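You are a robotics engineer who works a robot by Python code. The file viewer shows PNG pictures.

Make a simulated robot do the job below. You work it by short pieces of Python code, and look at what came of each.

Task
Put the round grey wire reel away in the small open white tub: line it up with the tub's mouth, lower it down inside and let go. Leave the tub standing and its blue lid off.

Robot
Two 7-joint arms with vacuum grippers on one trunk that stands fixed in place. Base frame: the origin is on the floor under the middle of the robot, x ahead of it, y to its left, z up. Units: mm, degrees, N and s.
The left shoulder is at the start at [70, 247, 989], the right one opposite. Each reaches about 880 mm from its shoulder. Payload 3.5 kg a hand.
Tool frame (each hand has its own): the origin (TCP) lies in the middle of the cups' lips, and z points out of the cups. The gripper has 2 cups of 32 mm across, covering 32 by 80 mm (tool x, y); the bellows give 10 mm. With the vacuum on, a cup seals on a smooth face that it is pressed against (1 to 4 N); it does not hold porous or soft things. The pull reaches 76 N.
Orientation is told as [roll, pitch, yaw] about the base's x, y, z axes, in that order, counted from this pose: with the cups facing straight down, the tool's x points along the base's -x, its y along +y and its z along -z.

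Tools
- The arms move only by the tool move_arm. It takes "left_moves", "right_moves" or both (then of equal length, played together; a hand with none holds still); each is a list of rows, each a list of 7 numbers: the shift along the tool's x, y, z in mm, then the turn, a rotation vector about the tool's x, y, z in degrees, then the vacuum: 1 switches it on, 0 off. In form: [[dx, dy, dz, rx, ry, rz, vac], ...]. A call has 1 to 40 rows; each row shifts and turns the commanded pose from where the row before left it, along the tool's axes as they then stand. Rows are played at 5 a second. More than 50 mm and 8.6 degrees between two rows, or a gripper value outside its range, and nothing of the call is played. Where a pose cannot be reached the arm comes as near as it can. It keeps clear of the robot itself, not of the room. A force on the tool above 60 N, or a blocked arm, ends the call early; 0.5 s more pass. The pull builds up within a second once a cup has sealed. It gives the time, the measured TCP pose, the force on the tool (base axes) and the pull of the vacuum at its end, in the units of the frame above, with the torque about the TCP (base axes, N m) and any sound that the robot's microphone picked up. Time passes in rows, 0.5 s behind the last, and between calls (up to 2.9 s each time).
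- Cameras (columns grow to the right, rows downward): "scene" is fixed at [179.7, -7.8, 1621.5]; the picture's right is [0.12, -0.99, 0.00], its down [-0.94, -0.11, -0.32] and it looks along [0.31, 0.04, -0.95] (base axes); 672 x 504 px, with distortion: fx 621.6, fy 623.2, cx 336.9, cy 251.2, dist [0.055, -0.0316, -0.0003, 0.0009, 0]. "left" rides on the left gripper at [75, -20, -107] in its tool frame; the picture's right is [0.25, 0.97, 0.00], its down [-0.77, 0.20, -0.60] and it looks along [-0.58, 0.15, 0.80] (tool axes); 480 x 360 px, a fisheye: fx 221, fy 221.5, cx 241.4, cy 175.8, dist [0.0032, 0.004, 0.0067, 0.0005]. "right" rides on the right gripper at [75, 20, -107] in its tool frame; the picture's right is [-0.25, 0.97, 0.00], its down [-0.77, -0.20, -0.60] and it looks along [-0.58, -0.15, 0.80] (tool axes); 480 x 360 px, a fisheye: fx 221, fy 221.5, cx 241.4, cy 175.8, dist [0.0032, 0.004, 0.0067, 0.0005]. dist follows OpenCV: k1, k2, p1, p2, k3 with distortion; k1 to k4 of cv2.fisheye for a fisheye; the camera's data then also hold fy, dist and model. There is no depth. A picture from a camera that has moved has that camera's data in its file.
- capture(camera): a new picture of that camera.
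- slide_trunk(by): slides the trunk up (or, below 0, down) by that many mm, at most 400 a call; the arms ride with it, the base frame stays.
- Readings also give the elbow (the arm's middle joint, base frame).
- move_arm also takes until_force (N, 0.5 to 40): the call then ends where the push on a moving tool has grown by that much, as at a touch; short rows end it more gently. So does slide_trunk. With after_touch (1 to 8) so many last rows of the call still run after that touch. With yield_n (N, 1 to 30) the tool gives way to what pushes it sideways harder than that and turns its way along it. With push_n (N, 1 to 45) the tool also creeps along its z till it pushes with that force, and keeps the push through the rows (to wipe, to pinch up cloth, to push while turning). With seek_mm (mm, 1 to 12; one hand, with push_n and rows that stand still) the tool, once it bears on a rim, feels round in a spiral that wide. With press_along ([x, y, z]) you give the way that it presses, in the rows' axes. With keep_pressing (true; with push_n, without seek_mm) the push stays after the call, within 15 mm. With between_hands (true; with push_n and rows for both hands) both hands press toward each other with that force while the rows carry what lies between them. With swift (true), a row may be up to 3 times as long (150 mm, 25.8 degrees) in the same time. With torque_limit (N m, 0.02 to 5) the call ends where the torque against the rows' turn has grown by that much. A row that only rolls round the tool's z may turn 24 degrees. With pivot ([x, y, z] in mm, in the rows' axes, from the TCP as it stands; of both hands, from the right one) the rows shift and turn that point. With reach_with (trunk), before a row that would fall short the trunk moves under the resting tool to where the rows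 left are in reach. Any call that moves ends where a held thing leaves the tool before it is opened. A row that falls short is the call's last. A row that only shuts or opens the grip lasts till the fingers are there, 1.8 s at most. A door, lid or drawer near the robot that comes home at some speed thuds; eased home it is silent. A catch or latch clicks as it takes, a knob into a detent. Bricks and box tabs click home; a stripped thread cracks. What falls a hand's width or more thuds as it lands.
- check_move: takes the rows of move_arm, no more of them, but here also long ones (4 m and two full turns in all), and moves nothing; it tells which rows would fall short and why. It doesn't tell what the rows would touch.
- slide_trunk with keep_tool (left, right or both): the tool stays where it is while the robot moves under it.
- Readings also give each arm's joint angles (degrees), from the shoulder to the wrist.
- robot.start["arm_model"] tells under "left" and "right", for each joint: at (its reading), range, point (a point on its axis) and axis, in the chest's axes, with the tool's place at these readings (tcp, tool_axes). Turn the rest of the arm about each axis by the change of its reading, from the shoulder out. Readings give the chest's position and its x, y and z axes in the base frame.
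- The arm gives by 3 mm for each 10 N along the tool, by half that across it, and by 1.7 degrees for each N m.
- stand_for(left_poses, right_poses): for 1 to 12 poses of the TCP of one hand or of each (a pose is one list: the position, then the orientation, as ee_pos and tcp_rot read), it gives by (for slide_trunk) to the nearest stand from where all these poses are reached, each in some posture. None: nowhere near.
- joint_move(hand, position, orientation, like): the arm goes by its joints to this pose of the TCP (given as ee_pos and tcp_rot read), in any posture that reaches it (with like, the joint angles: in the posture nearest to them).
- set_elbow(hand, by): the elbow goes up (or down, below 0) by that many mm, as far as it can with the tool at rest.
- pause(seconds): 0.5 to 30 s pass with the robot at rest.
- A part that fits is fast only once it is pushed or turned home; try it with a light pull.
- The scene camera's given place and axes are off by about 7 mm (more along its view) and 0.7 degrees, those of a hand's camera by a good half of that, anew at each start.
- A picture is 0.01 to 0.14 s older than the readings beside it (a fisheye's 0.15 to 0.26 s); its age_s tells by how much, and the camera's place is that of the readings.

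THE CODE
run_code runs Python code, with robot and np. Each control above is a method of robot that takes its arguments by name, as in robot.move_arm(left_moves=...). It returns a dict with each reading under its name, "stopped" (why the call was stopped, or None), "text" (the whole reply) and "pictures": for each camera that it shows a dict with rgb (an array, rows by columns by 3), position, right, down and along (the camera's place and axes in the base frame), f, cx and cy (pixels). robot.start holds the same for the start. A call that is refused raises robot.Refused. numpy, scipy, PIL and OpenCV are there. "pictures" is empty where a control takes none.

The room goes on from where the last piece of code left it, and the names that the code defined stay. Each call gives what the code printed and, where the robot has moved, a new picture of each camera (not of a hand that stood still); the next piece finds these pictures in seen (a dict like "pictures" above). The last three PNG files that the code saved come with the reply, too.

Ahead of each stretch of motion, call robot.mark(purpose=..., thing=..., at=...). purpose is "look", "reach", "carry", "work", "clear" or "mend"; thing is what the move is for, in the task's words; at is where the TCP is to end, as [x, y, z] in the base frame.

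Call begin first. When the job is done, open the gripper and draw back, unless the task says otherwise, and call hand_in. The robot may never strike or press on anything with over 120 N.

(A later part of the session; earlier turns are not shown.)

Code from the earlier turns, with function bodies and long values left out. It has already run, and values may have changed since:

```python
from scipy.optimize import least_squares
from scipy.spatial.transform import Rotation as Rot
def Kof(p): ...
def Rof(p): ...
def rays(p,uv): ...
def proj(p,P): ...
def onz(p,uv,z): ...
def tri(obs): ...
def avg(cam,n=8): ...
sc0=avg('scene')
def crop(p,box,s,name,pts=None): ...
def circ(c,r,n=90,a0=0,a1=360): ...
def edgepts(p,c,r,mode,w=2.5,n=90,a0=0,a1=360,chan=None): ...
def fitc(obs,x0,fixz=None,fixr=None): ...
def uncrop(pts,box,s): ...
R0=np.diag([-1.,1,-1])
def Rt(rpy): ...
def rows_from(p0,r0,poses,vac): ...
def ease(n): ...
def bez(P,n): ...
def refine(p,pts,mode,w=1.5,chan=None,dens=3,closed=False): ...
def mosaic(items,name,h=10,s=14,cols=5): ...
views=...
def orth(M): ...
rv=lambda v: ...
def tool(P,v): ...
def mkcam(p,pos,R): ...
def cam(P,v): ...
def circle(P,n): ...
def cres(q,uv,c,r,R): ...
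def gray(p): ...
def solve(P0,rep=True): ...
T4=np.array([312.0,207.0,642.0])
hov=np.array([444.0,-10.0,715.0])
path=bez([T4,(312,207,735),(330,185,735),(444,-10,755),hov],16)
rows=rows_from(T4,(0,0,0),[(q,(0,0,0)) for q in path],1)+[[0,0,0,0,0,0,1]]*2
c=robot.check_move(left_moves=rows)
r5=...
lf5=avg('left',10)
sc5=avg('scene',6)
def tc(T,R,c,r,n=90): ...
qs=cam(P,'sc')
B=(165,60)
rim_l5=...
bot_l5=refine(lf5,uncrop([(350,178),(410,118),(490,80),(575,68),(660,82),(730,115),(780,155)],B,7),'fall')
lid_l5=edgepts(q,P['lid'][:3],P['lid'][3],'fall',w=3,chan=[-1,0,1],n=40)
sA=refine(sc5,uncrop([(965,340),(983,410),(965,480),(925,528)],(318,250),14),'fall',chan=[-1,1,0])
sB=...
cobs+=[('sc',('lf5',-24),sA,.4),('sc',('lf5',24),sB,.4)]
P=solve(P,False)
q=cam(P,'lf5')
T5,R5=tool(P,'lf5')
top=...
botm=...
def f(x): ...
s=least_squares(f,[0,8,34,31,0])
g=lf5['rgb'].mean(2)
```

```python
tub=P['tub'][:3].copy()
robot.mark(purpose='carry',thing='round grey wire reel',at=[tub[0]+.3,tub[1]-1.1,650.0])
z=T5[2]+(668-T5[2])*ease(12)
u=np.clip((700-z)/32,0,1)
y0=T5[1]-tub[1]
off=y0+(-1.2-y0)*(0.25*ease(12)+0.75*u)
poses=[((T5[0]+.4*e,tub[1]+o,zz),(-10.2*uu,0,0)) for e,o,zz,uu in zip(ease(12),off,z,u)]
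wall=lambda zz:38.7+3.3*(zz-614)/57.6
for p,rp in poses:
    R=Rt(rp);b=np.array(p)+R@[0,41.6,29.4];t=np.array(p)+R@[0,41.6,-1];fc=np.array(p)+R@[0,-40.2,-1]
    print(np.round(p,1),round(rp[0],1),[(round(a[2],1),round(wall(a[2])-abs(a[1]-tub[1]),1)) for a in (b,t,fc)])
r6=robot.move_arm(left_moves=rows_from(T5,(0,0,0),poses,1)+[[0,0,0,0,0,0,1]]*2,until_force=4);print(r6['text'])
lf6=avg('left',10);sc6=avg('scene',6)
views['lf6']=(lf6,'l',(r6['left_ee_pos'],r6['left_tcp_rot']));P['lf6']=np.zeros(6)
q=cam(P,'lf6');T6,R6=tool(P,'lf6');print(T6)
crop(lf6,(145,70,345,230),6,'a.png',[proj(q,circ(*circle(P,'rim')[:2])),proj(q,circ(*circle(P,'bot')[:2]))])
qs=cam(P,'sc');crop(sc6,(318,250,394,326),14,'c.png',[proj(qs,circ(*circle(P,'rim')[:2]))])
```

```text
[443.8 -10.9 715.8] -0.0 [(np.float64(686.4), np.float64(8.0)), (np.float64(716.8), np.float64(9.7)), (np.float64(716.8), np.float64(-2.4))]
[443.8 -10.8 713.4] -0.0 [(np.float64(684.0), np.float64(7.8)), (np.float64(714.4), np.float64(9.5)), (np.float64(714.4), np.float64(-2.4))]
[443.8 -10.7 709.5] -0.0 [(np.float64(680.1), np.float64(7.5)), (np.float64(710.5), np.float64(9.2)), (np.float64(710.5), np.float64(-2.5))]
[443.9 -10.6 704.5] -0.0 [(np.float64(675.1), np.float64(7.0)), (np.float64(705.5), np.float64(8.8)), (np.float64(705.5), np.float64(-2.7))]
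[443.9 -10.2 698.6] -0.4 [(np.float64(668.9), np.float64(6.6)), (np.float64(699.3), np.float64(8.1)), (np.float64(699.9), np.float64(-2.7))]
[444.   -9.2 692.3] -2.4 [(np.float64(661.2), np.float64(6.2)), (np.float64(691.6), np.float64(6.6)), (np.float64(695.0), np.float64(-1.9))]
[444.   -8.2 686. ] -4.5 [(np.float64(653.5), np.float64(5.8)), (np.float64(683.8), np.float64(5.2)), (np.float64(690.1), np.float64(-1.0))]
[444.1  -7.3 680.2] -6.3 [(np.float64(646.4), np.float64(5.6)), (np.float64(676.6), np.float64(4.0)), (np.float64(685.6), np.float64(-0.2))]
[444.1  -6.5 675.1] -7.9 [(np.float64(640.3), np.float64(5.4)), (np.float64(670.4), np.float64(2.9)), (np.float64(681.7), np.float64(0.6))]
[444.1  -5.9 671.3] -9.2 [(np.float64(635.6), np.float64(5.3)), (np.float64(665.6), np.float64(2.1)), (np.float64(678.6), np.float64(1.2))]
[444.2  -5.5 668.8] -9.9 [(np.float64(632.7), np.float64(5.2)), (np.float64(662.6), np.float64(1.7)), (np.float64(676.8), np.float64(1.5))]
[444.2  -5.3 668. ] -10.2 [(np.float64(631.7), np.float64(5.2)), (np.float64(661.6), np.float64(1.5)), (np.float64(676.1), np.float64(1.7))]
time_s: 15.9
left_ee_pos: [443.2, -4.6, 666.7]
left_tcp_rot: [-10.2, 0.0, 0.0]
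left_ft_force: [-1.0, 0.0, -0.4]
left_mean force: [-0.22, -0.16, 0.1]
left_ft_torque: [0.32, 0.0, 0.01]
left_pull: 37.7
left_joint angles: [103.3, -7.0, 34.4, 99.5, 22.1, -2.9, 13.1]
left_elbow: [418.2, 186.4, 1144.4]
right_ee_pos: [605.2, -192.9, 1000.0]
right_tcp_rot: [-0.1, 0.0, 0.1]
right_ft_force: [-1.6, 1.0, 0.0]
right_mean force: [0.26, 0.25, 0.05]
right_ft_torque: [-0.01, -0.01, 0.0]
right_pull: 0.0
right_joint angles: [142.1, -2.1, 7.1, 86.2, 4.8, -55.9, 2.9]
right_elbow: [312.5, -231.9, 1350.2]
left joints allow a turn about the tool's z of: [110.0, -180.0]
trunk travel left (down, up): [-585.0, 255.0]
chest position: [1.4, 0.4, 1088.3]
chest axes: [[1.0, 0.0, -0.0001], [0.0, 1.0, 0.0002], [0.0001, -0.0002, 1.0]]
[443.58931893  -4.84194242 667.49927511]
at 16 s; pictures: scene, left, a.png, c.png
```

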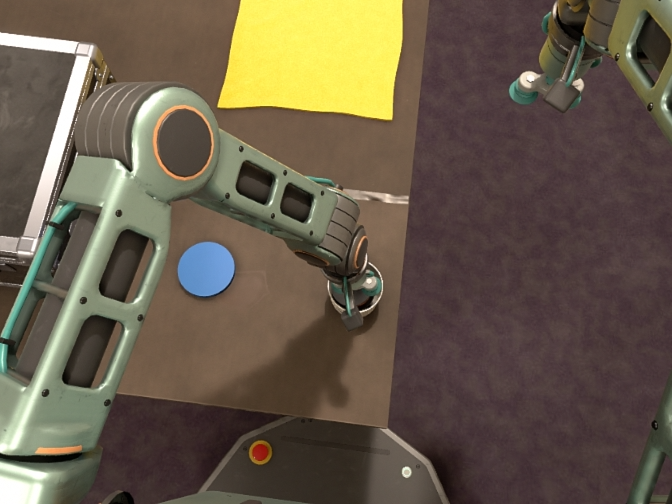

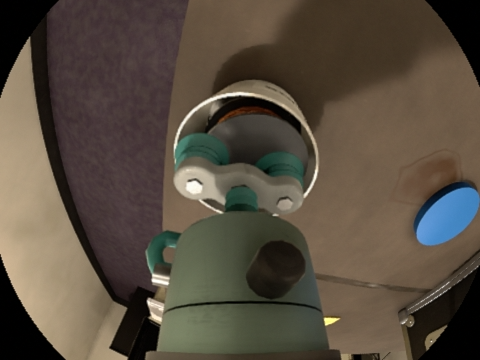

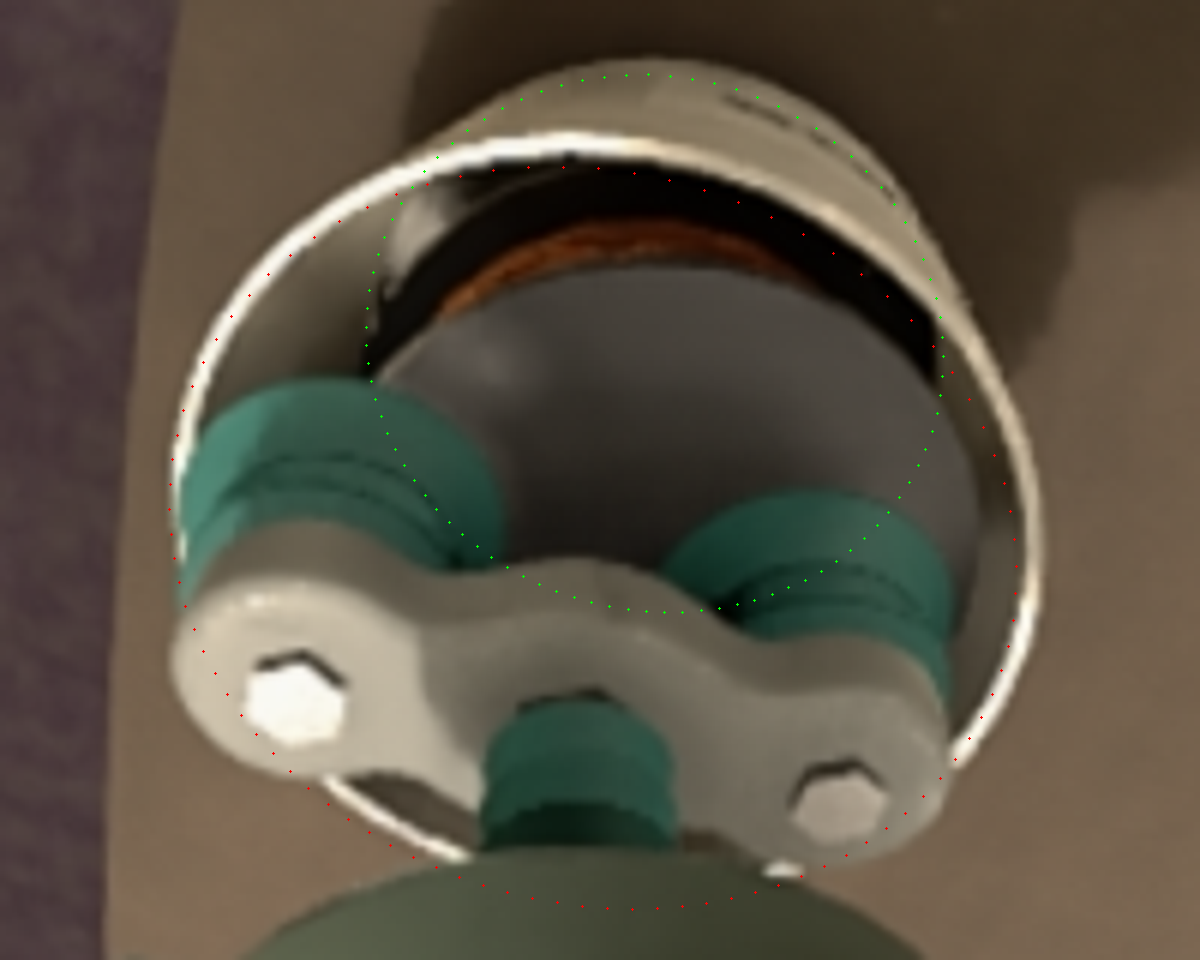

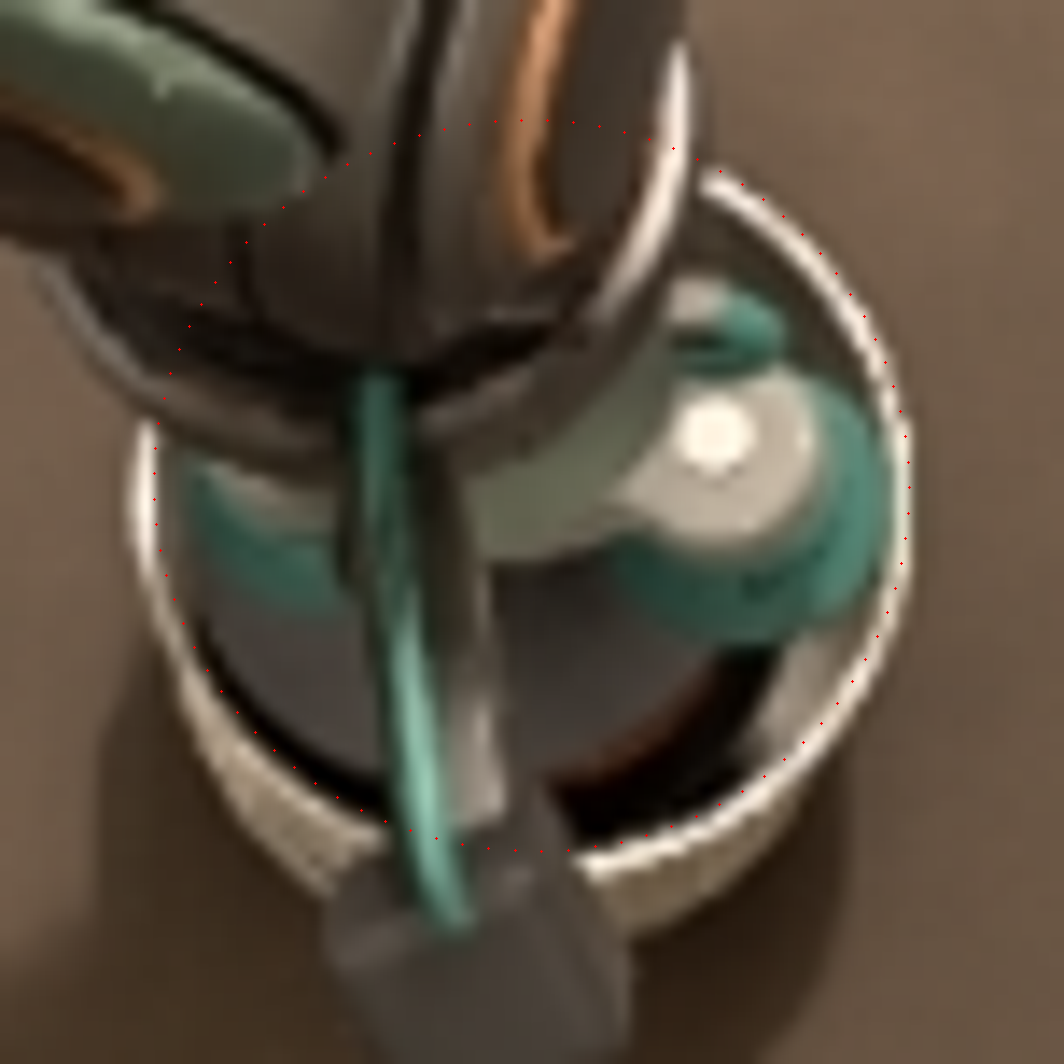

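```python
B=(145,70)
rim_l6=np.r_[refine(lf6,uncrop([(182,460),(210,360),(280,250),(390,175),(500,148),(620,145),(740,175),(850,228),(960,318),(1015,430),(1035,550),(1015,660),(965,745)],B,6),'ridge'),
             refine(lf6,uncrop([(335,788),(395,828),(455,853)],B,6),'ridge')]
bot_l6=refine(lf6,uncrop([(490,103),(560,70),(650,57),(740,72),(820,112),(880,170),(915,222)],B,6),'fall')
rim_s6=np.r_[refine(sc6,uncrop([(720,188),(800,250),(870,345),(903,470),(895,590),(840,710),(740,810),(600,865)],(318,250),14),'ridge'),refine(sc6,uncrop([(146,440),(142,520),(160,610),(200,700)],(318,250),14),'ridge')]
bot_s6=np.r_[refine(sc6,uncrop([(800,780),(760,848),(700,900),(640,928)],(318,250),14),'fall'),refine(sc6,uncrop([(320,890),(270,845),(230,790)],(318,250),14),'fall')]
bot_s0=np.r_[refine(sc0,uncrop([(800,780),(760,848),(700,900),(640,928)],(318,250),14),'fall'),refine(sc0,uncrop([(320,890),(270,845),(230,790)],(318,250),14),'fall')]
print('old',P['tub'],P['zt'])
print('scene rim',fitc([(qs,rim_s6)],[444,-4,671,43],fixz=tub[2]))
print('scene bot now',fitc([(qs,bot_s6)],[444,-4,671,43],fixz=P['zt'][0],fixr=40.2),'before',fitc([(qs,bot_s0)],[444,-4,671,43],fixz=P['zt'][0],fixr=40.2))
print('hand rim',fitc([(q,rim_l6)],[444,-4,671,43],fixr=42.89),fitc([(q,rim_l6)],[444,-4,671,43],fixz=tub[2]))
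print('hand bot',fitc([(q,bot_l6)],[444,-4,671,43],fixz=P['zt'][0],fixr=40.2))
def f(x):
    R=rv([x[3],x[4],0]);c=x[:3]
    return np.r_[cres(q,rim_l6,c,42.89,R),cres(q,bot_l6,c-R[:,2]*59.7,40.18,R)]
s=least_squares(f,[444,-4,671,0,0]);print(s.x,s.fun.std(),'rel',s.x[:3]-T6)
lid_l6=edgepts(q,P['lid'][:3],P['lid'][3],'fall',w=3,chan=[0,0,1],n=40);lid_l5b=edgepts(cam(P,'lf5'),P['lid'][:3],P['lid'][3],'fall',w=3,chan=[0,0,1],n=40)
print('lid',fitc([(q,lid_l6)],P['lid'].copy(),fixz=P['lid'][2]),fitc([(cam(P,'lf5'),lid_l5b)],P['lid'].copy(),fixz=P['lid'][2]))
crop(lf6,(145,70,345,230),6,'a.png',[proj(q,tc(T6,R6,(.87,7.5,-1),34.1)),proj(q,np.r_[tc(T6,R6,(0,24,-1.2),16.36),tc(T6,R6,(0,-24,-1.2),16.36)]),rim_l6])
crop(sc6,(318,250,394,326),14,'c.png',[proj(qs,tc(T6,R6,(.87,7.5,-1),34.1)),proj(qs,np.r_[tc(T6,R6,(0,24,-1.2),16.36),tc(T6,R6,(0,-24,-1.2),16.36)]),rim_s6])
```

```text
old [443.87951277  -4.13608672 671.5702484   42.89444791  40.17930306  38.84392751] [611.90407236]
scene rim (array([442.04,  -3.54, 671.57,  43.25]), 0.11)
scene bot now (array([442.24,  -4.01, 611.9 ,  40.2 ]), 0.11) before (array([444.04,  -4.18, 611.9 ,  40.2 ]), 0.08)
hand rim (array([441.6 ,  -3.3 , 670.75,  42.89]), 0.11) (array([441.06,  -3.31, 671.57,  42.57]), 0.11)
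hand bot (array([441.62,  -3.99, 611.9 ,  40.2 ]), 0.07)
[441.63189592  -3.18979923 670.62577583  -0.85092809  -0.08356026] 0.19839536511322695 rel [-1.95742302  1.65214319  3.12650072]
lid (array([452.43, 247.18, 621.49,  46.99]), 0.16) (array([453.11, 249.09, 621.49,  47.62]), 0.15)
at 16 s; pictures: a.png, c.png
```

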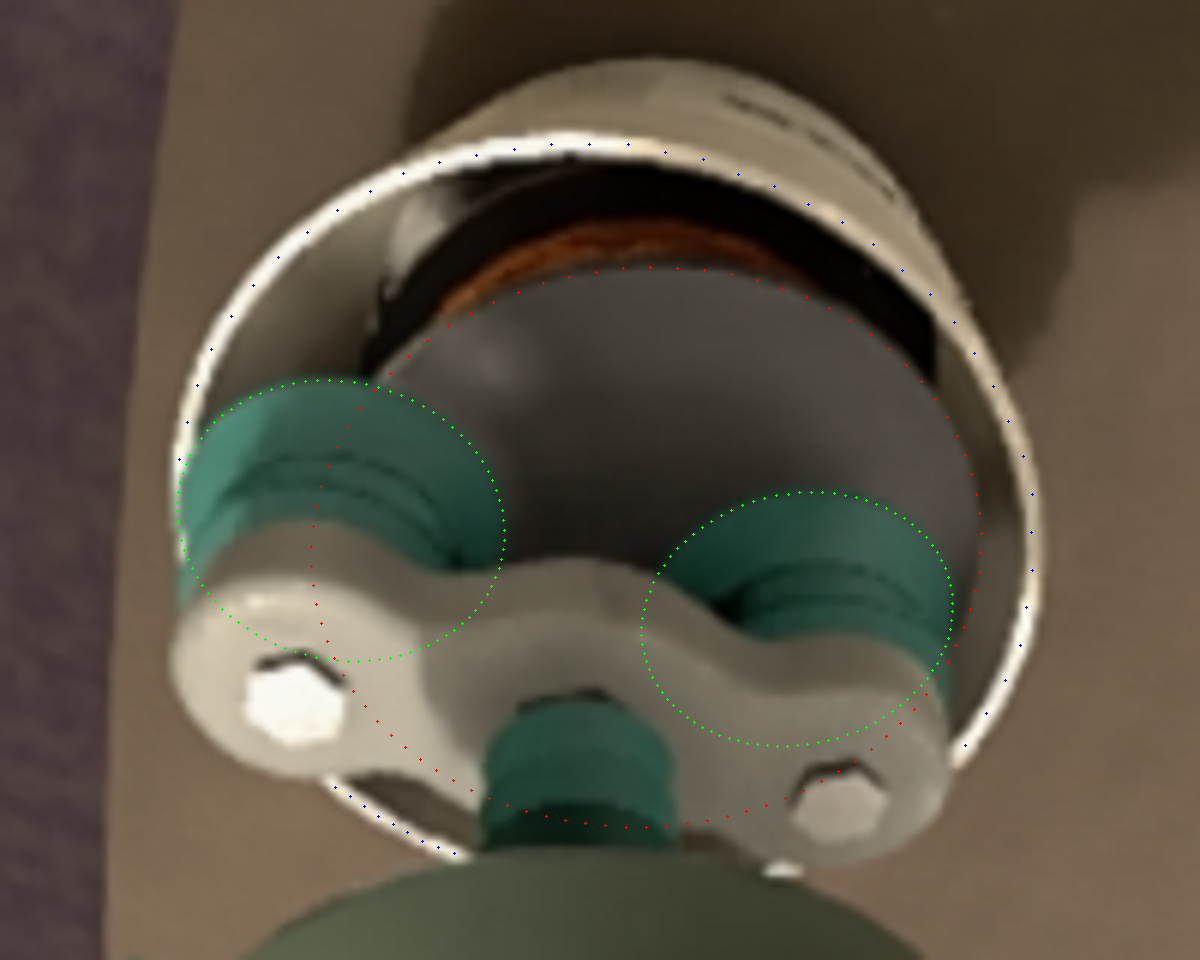

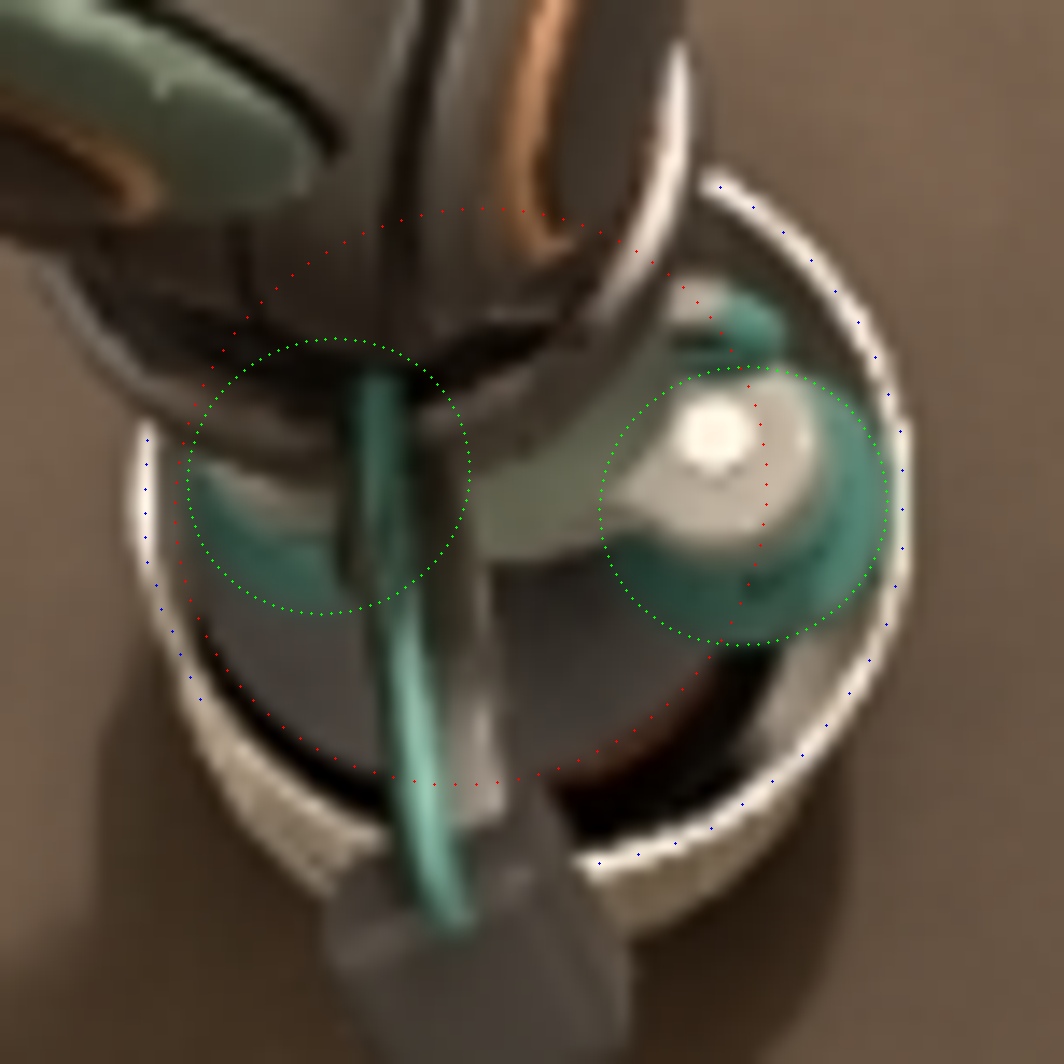

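```python
def tubfit(q,c0,rimarcs,botarc=(140,235)):
    c0=np.array(c0,float)
    ri=np.concatenate([edgepts(q,c0,42.89,'ridge',w=2,n=int((b-a)/5),a0=a,a1=b).reshape(-1,2) for a,b in rimarcs])
    bo=edgepts(q,c0-[0,0,59.7],40.18,'fall',w=2.5,n=24,a0=botarc[0],a1=botarc[1])
    def f(x):
        R=rv([x[3],x[4],0]);c=x[:3]
        return np.r_[cres(q,ri,c,42.89,R),cres(q,bo,c-R[:,2]*59.7,40.18,R)]
    s=least_squares(f,[*c0,0,0],loss='soft_l1',f_scale=.3);return s.x.round(2),s.fun.std().round(2),ri,bo
q5=cam(P,'lf5')
def f(x):
    R=rv([x[3],x[4],0]);c=x[:3]
    return np.r_[cres(q5,rim_l5,c,42.89,R),cres(q5,bot_l5,c-R[:,2]*59.7,40.18,R)]
s=least_squares(f,[444,-4,671,0,0]);print('lf5',s.x,s.fun.std())
print(tubfit(q,(441.6,-3.3,670.8),[(70,255)],(135,225))[:2])
A=sc5['rgb'].mean(2);Bq=sc6['rgb'].mean(2);A0=sc0['rgb'].mean(2)
ov=dict(sc6);ov['rgb']=np.dstack([A0/A0[350:400,260:300].mean()*90,Bq/Bq[20:60,170:210].mean()*A0[20:60,170:210].mean()/A0[350:400,260:300].mean()*90]*2)[:,:,[0,1,1]]
crop(ov,(318,250,394,326),14,'c.png')
g=dict(lf6);g['rgb']=255*(lf6['rgb']/255)**.6
crop(g,(165,70,335,230),7,'a.png')
# plate geometry in the tool frame
def intool(q,T,R): return mkcam(q,R.T@(q['position']-T),R.T@Rof(q))
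qt=intool(q,T6,R6)
for z in (-26,-29,-32,-35): print(z,onz(qt,uncrop([(295,705),(839,803)],(145,70),6),z).round(1).tolist(),onz(qt,uncrop([(173,660),(948,770)],(145,70),6),z+3).round(1).tolist())
```

```text
lf5 [443.79979948  -4.20105082 671.81609185  -0.10225759  -0.23003704] 0.17105081162110436
(array([441.54,  -3.17, 671.14,  -0.89,  -0.18]), np.float64(0.27))
-26 [[-1.5, -24.0, -26.0], [-0.8, 24.7, -26.0]] [[-1.9, -35.3, -23.0], [2.8, 34.8, -23.0]]
-29 [[1.2, -23.8, -29.0], [1.8, 23.1, -29.0]] [[0.6, -34.7, -26.0], [5.3, 32.9, -26.0]]
-32 [[3.8, -23.6, -32.0], [4.4, 21.6, -32.0]] [[3.2, -34.2, -29.0], [7.7, 31.1, -29.0]]
-35 [[6.5, -23.4, -35.0], [7.1, 20.0, -35.0]] [[5.8, -33.6, -32.0], [10.1, 29.2, -32.0]]
at 16 s; pictures: c.png, a.png
```

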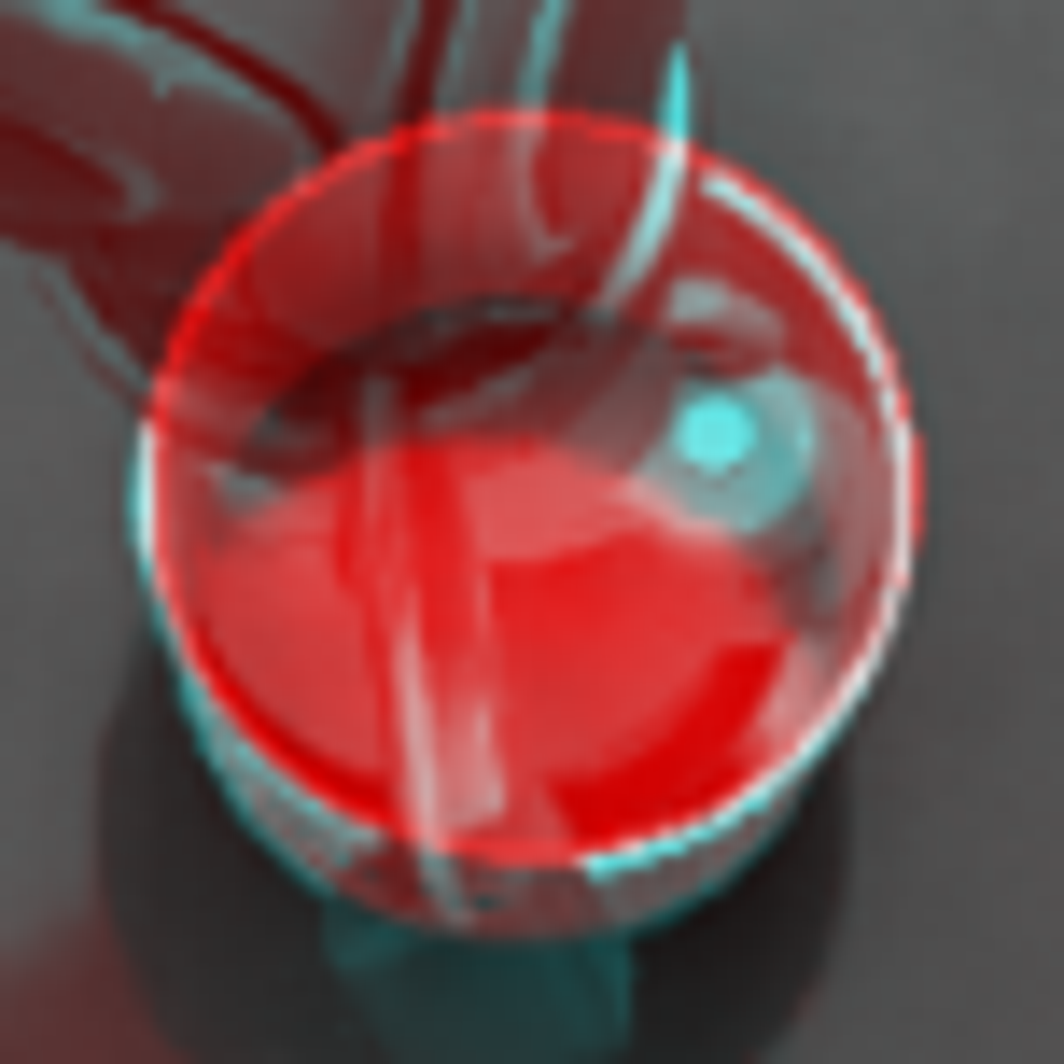

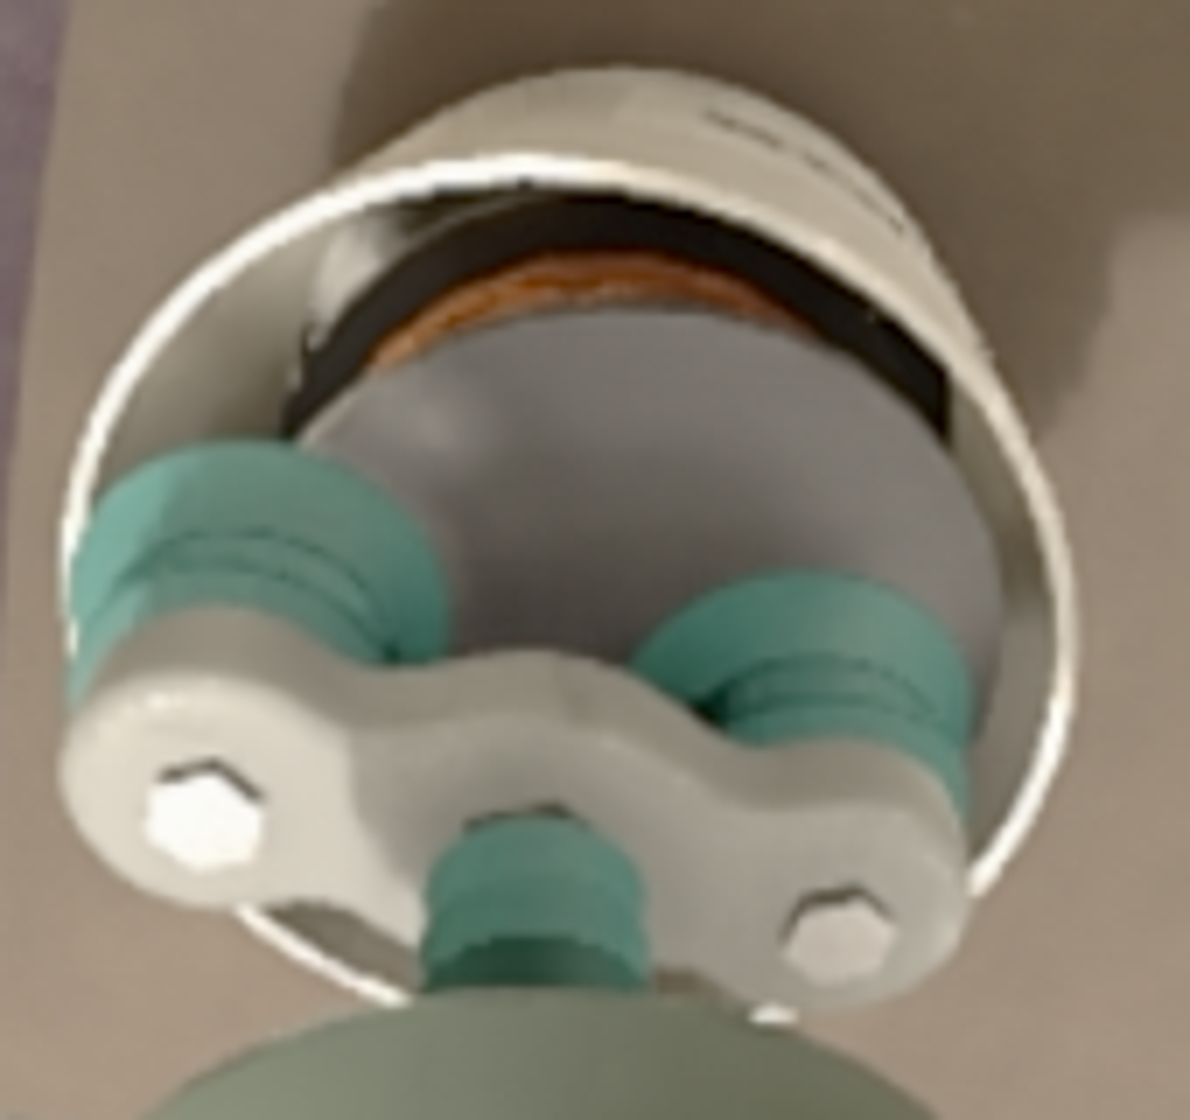

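```python
robot.mark(purpose='carry',thing='round grey wire reel',at=[442.7,-4.7,652.5])
poses=[(T6+(np.array([442.7,-4.6,662.0])-T6)*e,(-10.2-4.8*e,0,0)) for e in (0.15,0.38,0.62,0.84,1.0)]
poses+=[((442.7,-4.6-0.03*i,662-1.5*i),(-15,0,0)) for i in range(1,10)]
r7=robot.move_arm(left_moves=rows_from(T6,(-10.2,0,0),poses,1),until_force=2.5);print(r7['text'])
lf7=avg('left',10);sc7=avg('scene',6)
views['lf7']=(lf7,'l',(r7['left_ee_pos'],r7['left_tcp_rot']));P['lf7']=np.zeros(6)
q=cam(P,'lf7');T7,R7=tool(P,'lf7');print(T7)
crop(lf7,(145,70,345,240),6,'a.png',[proj(q,circ((441.7,-3.7,671),42.9)),proj(q,circ((441.7,-3.7,611.3),40.2))])
crop(sc7,(318,250,394,326),14,'c.png',[rim_s6])
```

```text
time_s: 18.2
left_ee_pos: [442.6, -5.6, 658.8]
left_tcp_rot: [-15.0, -0.2, 0.0]
left_ft_force: [-0.1, 0.1, -0.6]
left_ft_torque: [0.2, 0.01, -0.01]
left_pull: 37.1
left_joint angles: [101.3, -3.9, 33.7, 100.1, 17.5, 0.1, 9.8]
left_elbow: [420.8, 204.2, 1132.2]
right_ee_pos: [605.1, -192.8, 1000.1]
right_tcp_rot: [-0.1, 0.0, 0.1]
right_ft_force: [0.0, -0.6, -0.3]
right_ft_torque: [-0.03, 0.01, -0.07]
right_pull: 0.1
right_joint angles: [142.1, -2.1, 7.1, 86.2, 4.8, -55.9, 2.9]
right_elbow: [312.5, -231.9, 1350.2]
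left joints allow a turn about the tool's z of: [120.0, -190.0]
trunk travel left (down, up): [-584.0, 256.0]
chest position: [1.4, 0.5, 1088.2]
chest axes: [[1.0, 0.0, -0.0001], [0.0, 1.0, 0.0001], [0.0001, -0.0001, 1.0]]
stopped in row 9 (left hand): the force on the tool changed by as much as was asked; the commanded pose now lies on the row's line, as far along as the tool got
[442.77983879  -5.36372831 659.27289598]
at 18 s; pictures: scene, left, a.png, c.png
```

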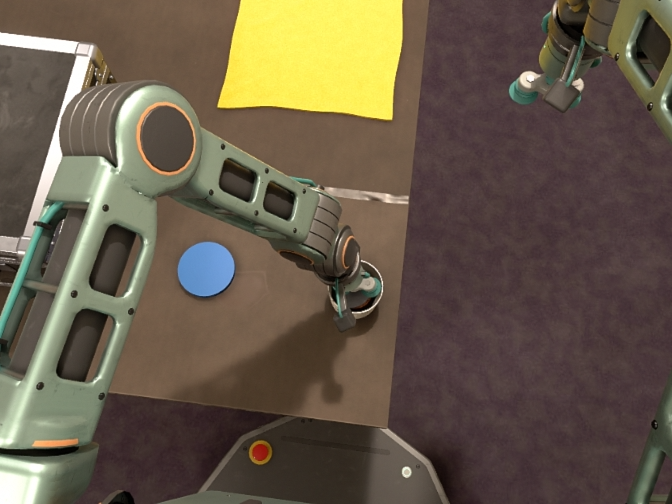

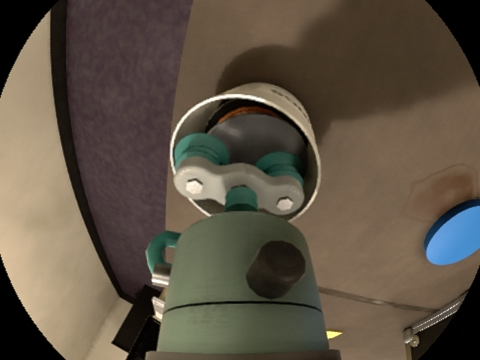

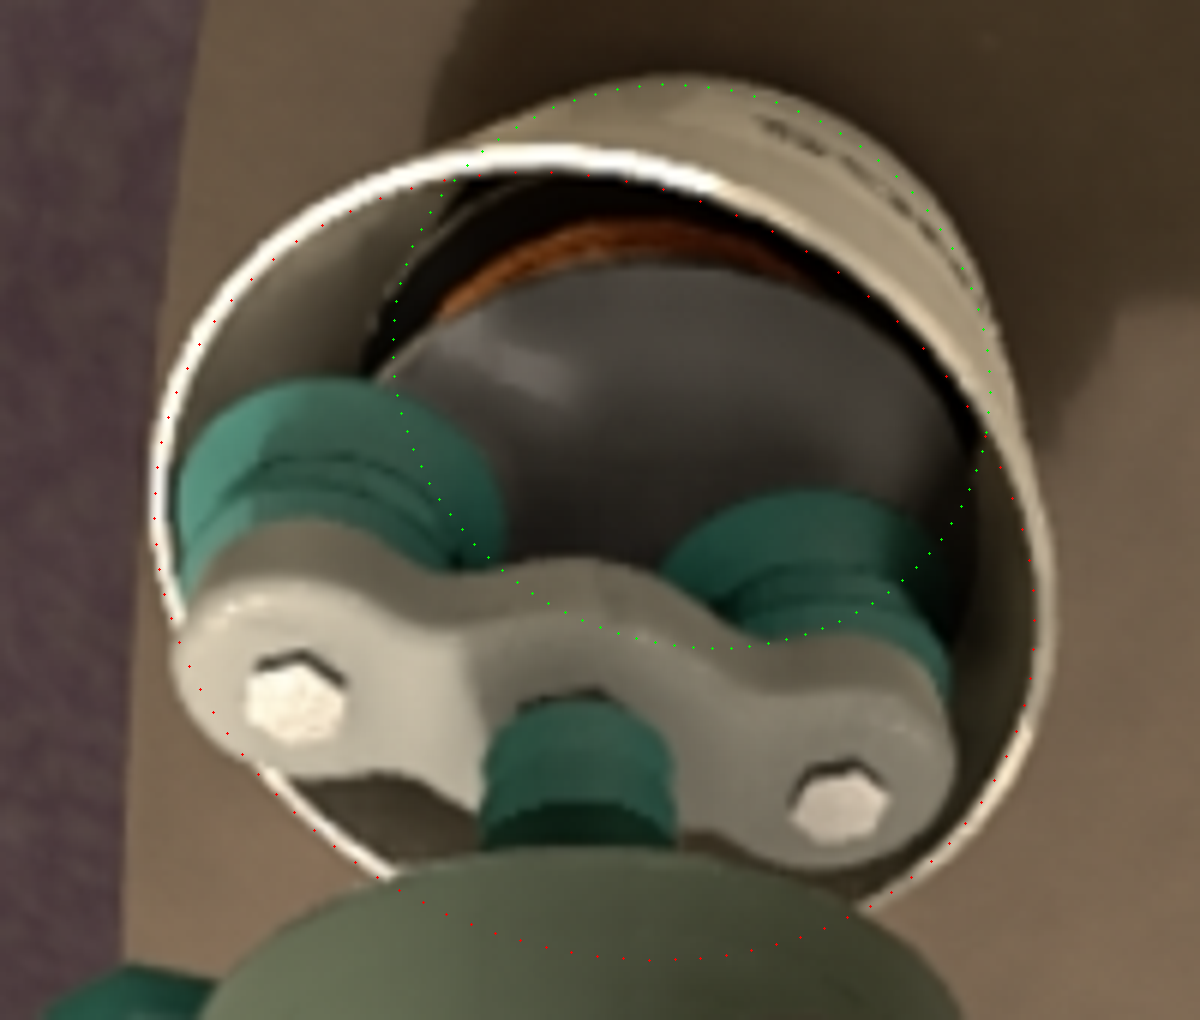

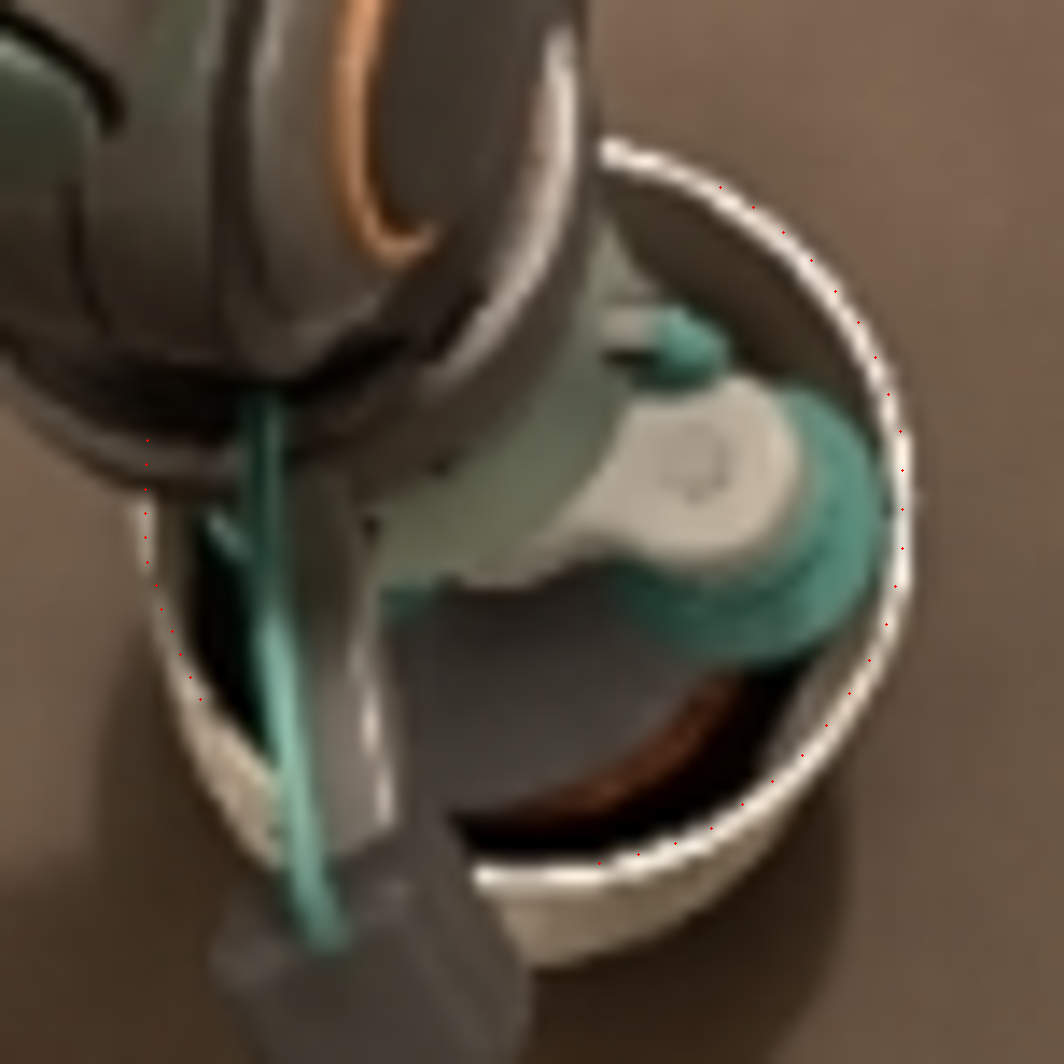

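```python
x,e,ri,bo=tubfit(q,(440.5,-3.4,671),[(30,130),(175,275),(305,335)],(145,220));print(x,e)
print('hand rim',fitc([(q,ri)],[444,-4,671,43],fixr=42.89))
x2,e2,ri2,bo2=tubfit(qs,(441.5,-3.6,671.5),[(180,350),(90,120)],(185,225));print(x2,e2,fitc([(qs,ri2)],[444,-4,671,43],fixz=671.57))
for nm,pt in (('reel top edge',(.87,41.6,-1)),('reel low edge',(.87,41.6,29.4)),('reel other bottom',(.87,-26.6,29.4)),('free cup',(0,-40,-1))):
    a=T7+R7@pt;print(nm,(a-x[:3]).round(2))
crop(lf7,(145,70,345,240),6,'a.png',[ri,bo])
```

```text
[440.1   -3.3  671.37   0.16  -0.09] 0.34
hand rim (array([440.08,  -3.29, 671.39,  42.89]), 0.09)
[444.97  -4.1  667.49  -0.63  -0.2 ] 0.1 (array([443.9 ,  -4.09, 671.57,  42.75]), 0.13)
reel top edge [  1.82  38.38 -21.89]
reel low edge [  1.89  30.52 -51.26]
reel other bottom [  1.87 -35.36 -33.62]
free cup [  2.67 -40.44  -0.79]
at 18 s; pictures: a.png
```

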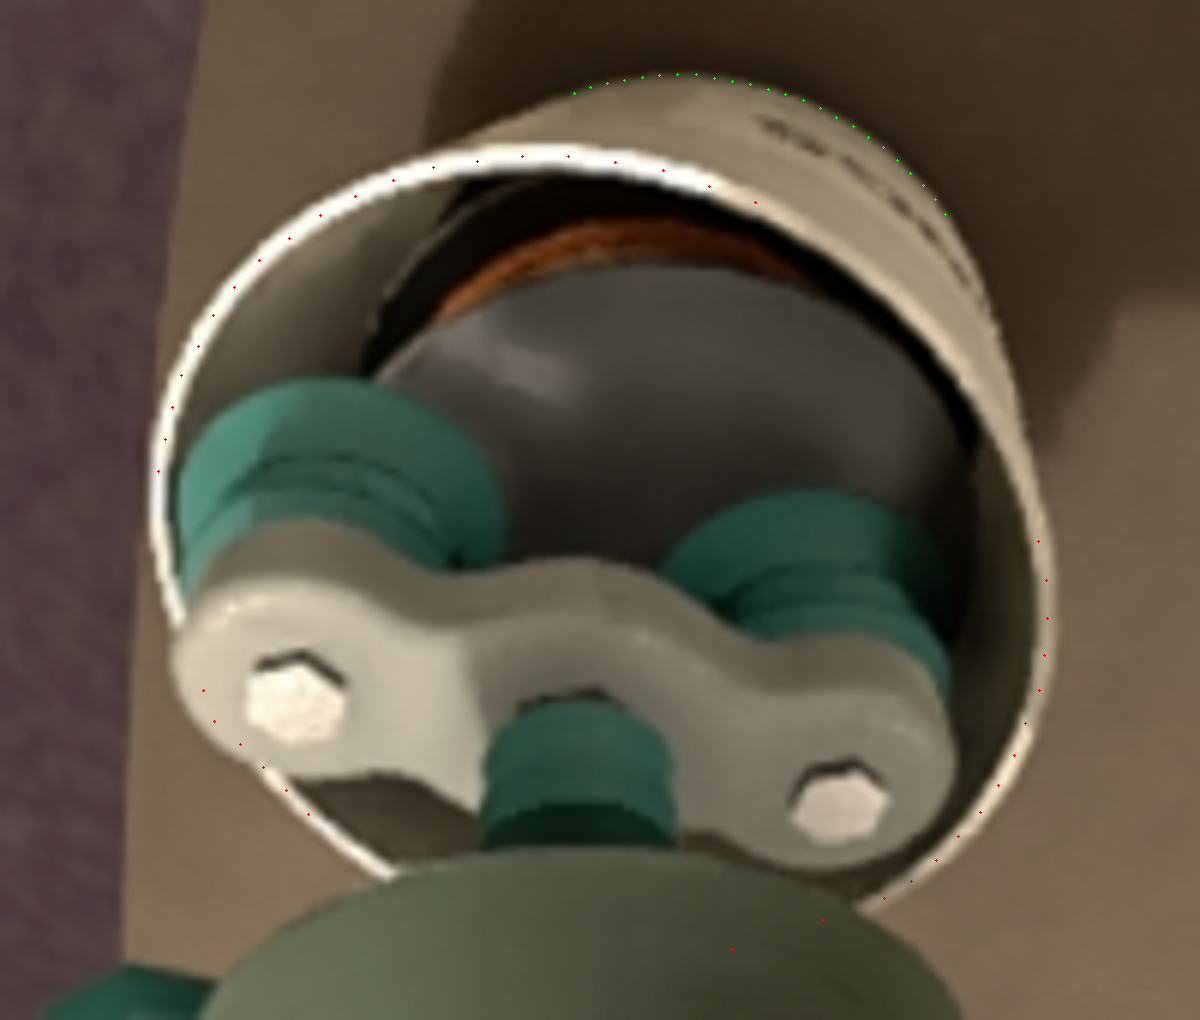

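```python
robot.mark(purpose='carry',thing='round grey wire reel',at=[441.5,-4.4,653.0])
a=T7+[-1.3,1.0,-0.3]
poses=[(T7+(a-T7)*.6,(-15.6,0,0)),(a,(-16,0,0))]+[(a+[0,-0.03*i,-1.3*i],(-16,0,0)) for i in range(1,9)]
r8=robot.move_arm(left_moves=rows_from(T7,(-15,0,0),poses,1),until_force=3);print(r8['text'])
lf8=avg('left',10);sc8=avg('scene',6)
views['lf8']=(lf8,'l',(r8['left_ee_pos'],r8['left_tcp_rot']));P['lf8']=np.zeros(6)
q=cam(P,'lf8');T8,R8=tool(P,'lf8');print(T8)
x=np.array([440,-3.3,671.3])
for i in range(3): x,e,ri,bo=tubfit(q,x[:3],[(30,130),(175,275),(320,335)],(145,220))
print(x,e)
for nm,pt in (('reel top edge',(.87,41.6,-1)),('reel low edge',(.87,41.6,29.4)),('free cup',(0,-40,-1))):
    a=T8+R8@pt;print(nm,(a-x[:3]).round(2))
crop(lf8,(145,70,345,240),6,'a.png',[ri,bo])
crop(sc8,(318,250,394,326),14,'c.png',[rim_s6])
```

```text
time_s: 19.7
left_ee_pos: [441.9, -4.5, 659.1]
left_tcp_rot: [-16.0, 0.0, 0.1]
left_ft_force: [-0.2, -1.1, 0.5]
left_ft_torque: [0.16, -0.04, 0.04]
left_pull: 38.2
left_joint angles: [101.0, -3.0, 33.6, 100.5, 16.5, 0.3, 9.1]
left_elbow: [424.6, 210.1, 1131.5]
right_ee_pos: [605.1, -192.7, 1000.1]
right_tcp_rot: [-0.1, 0.0, 0.1]
right_ft_force: [-0.1, 1.7, -0.8]
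right_ft_torque: [-0.03, -0.01, 0.03]
right_pull: 0.0
right_joint angles: [142.1, -2.1, 7.1, 86.2, 4.8, -55.9, 2.9]
right_elbow: [312.5, -231.9, 1350.2]
left joints allow a turn about the tool's z of: [130.0, -190.0]
trunk travel left (down, up): [-584.0, 256.0]
chest position: [1.4, 0.6, 1088.2]
chest axes: [[1.0, 0.0, -0.0001], [0.0, 1.0, 0.0], [0.0001, 0.0, 1.0]]
stopped in row 5 (left hand): the force on the tool changed by as much as was asked; the commanded pose now lies on the row's line, as far along as the tool got
[441.94483322  -3.90394655 659.45623276]
[439.27  -1.75 671.85  -0.38  -0.2 ] 0.23
reel top edge [  1.7   38.1  -22.92]
reel low edge [  1.63  29.7  -52.14]
free cup [  2.78 -40.32  -0.38]
at 20 s; pictures: scene, a.png, c.png
```

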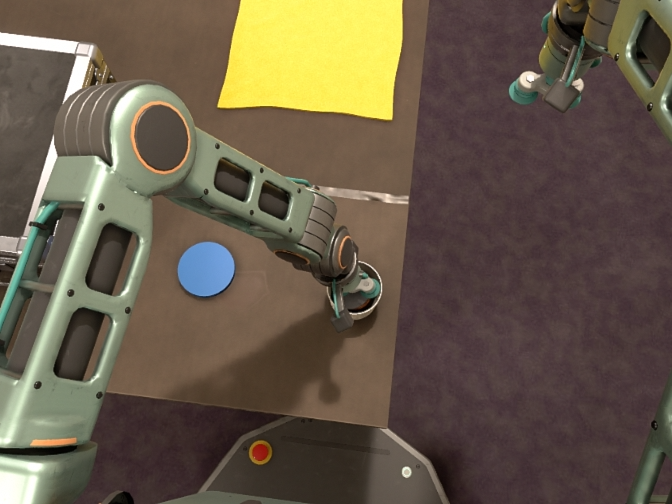

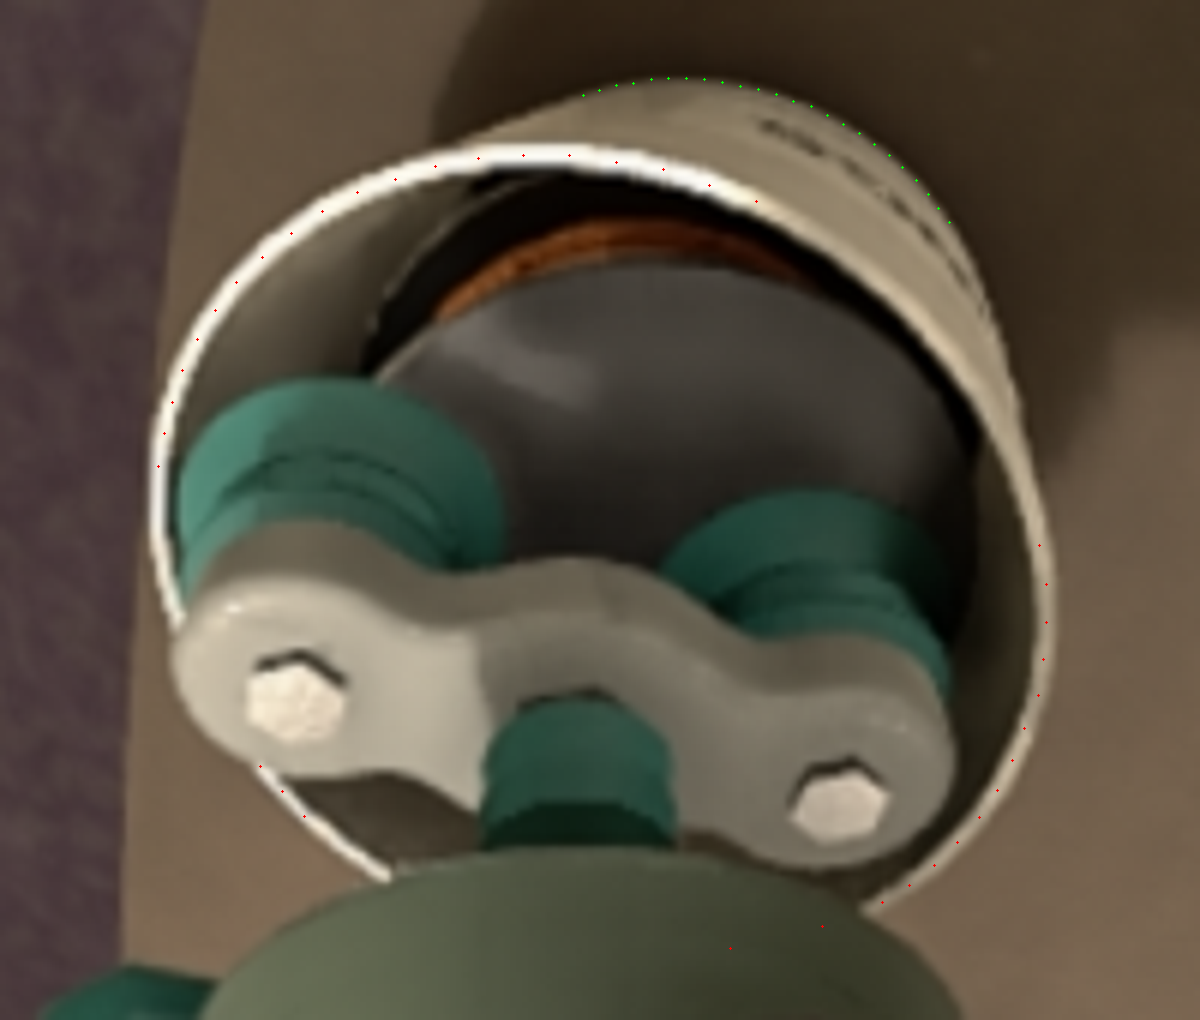

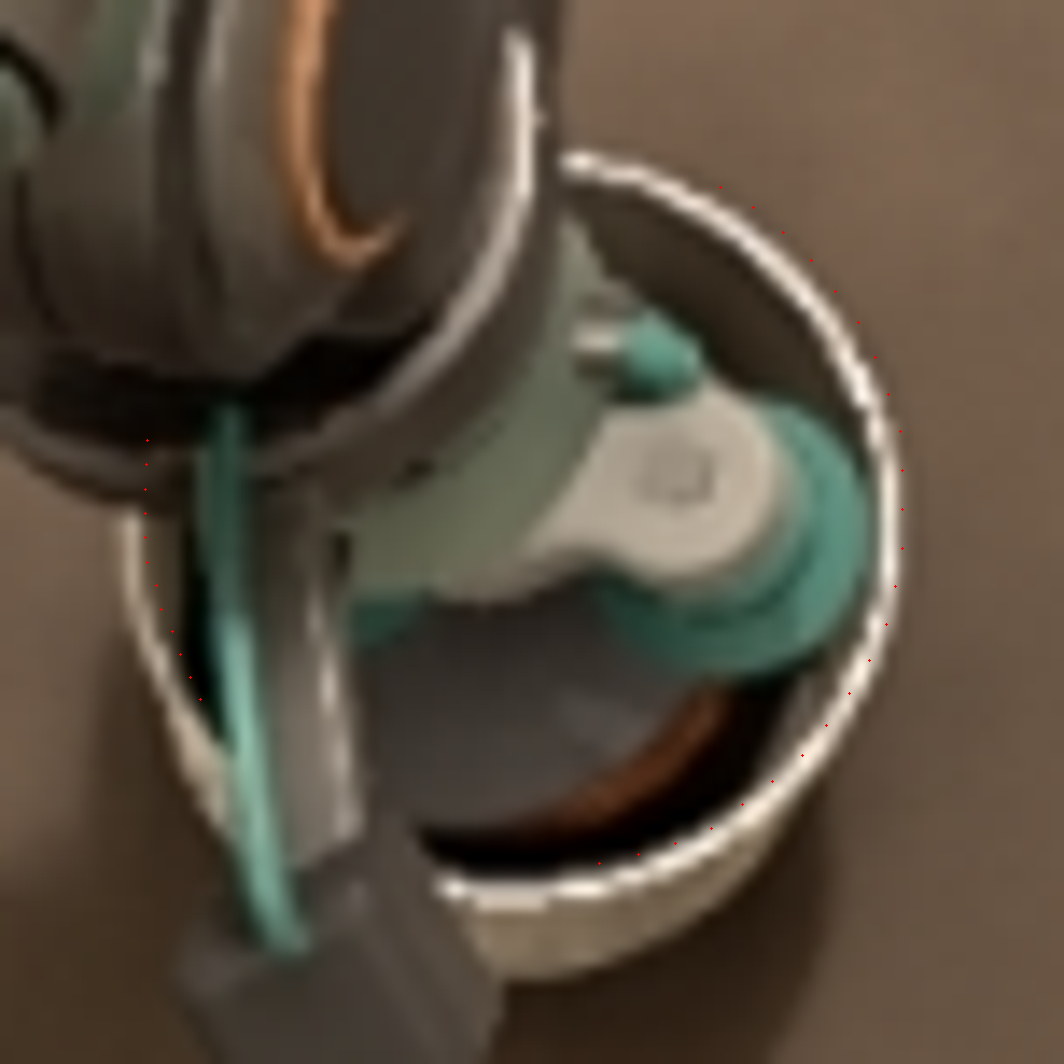

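```python
fc=np.array([0,-40,-1.]);piv=T8+Rt((-16,0,0))@fc
poses=[]
for e in (.3,.7,1.0):
    rp=(-16+5*e,0,0);poses.append((piv+[0,-1.1*e,0.7*min(1,e*2)]-Rt(rp)@fc,rp))
robot.mark(purpose='clear',thing='round grey wire reel',at=[float(v) for v in poses[-1][0]])
rows=rows_from(T8,(-16,0,0),poses,1)+[[0,0,0,0,0,0,1]]+[[0,0,0,0,0,0,0]]*3
r9=robot.move_arm(left_moves=rows);print(r9['text'])
lf9=avg('left',6);sc9=avg('scene',4)
g=dict(lf9);g['rgb']=255*(lf9['rgb']/255)**.7
crop(g,(145,70,345,240),6,'a.png');crop(sc9,(318,250,394,326),14,'c.png')
```

```text
time_s: 21.5
left_ee_pos: [441.7, -4.0, 663.3]
left_tcp_rot: [-11.2, -0.2, 0.0]
left_ft_force: [-0.9, -0.2, 0.1]
left_mean force: [-0.01, 0.02, -0.28]
left_ft_torque: [0.0, -0.02, 0.02]
left_pull: 0.1
left_joint angles: [102.6, -6.4, 34.0, 100.0, 20.9, -1.5, 12.5]
left_elbow: [423.2, 190.6, 1141.5]
right_ee_pos: [605.2, -192.8, 1000.1]
right_tcp_rot: [-0.1, 0.0, 0.1]
right_ft_force: [-0.1, 0.4, 0.4]
right_mean force: [0.1, 0.02, -0.02]
right_ft_torque: [-0.01, -0.04, 0.0]
right_pull: 0.0
right_joint angles: [142.1, -2.1, 7.1, 86.2, 4.8, -55.9, 2.9]
right_elbow: [312.5, -231.9, 1350.2]
left joints allow a turn about the tool's z of: [110.0, -180.0]
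trunk travel left (down, up): [-584.0, 256.0]
chest position: [1.5, 0.5, 1088.3]
chest axes: [[1.0, 0.0, -0.0002], [0.0, 1.0, 0.0001], [0.0002, -0.0001, 1.0]]
at 22 s; pictures: scene, left, a.png, c.png
```

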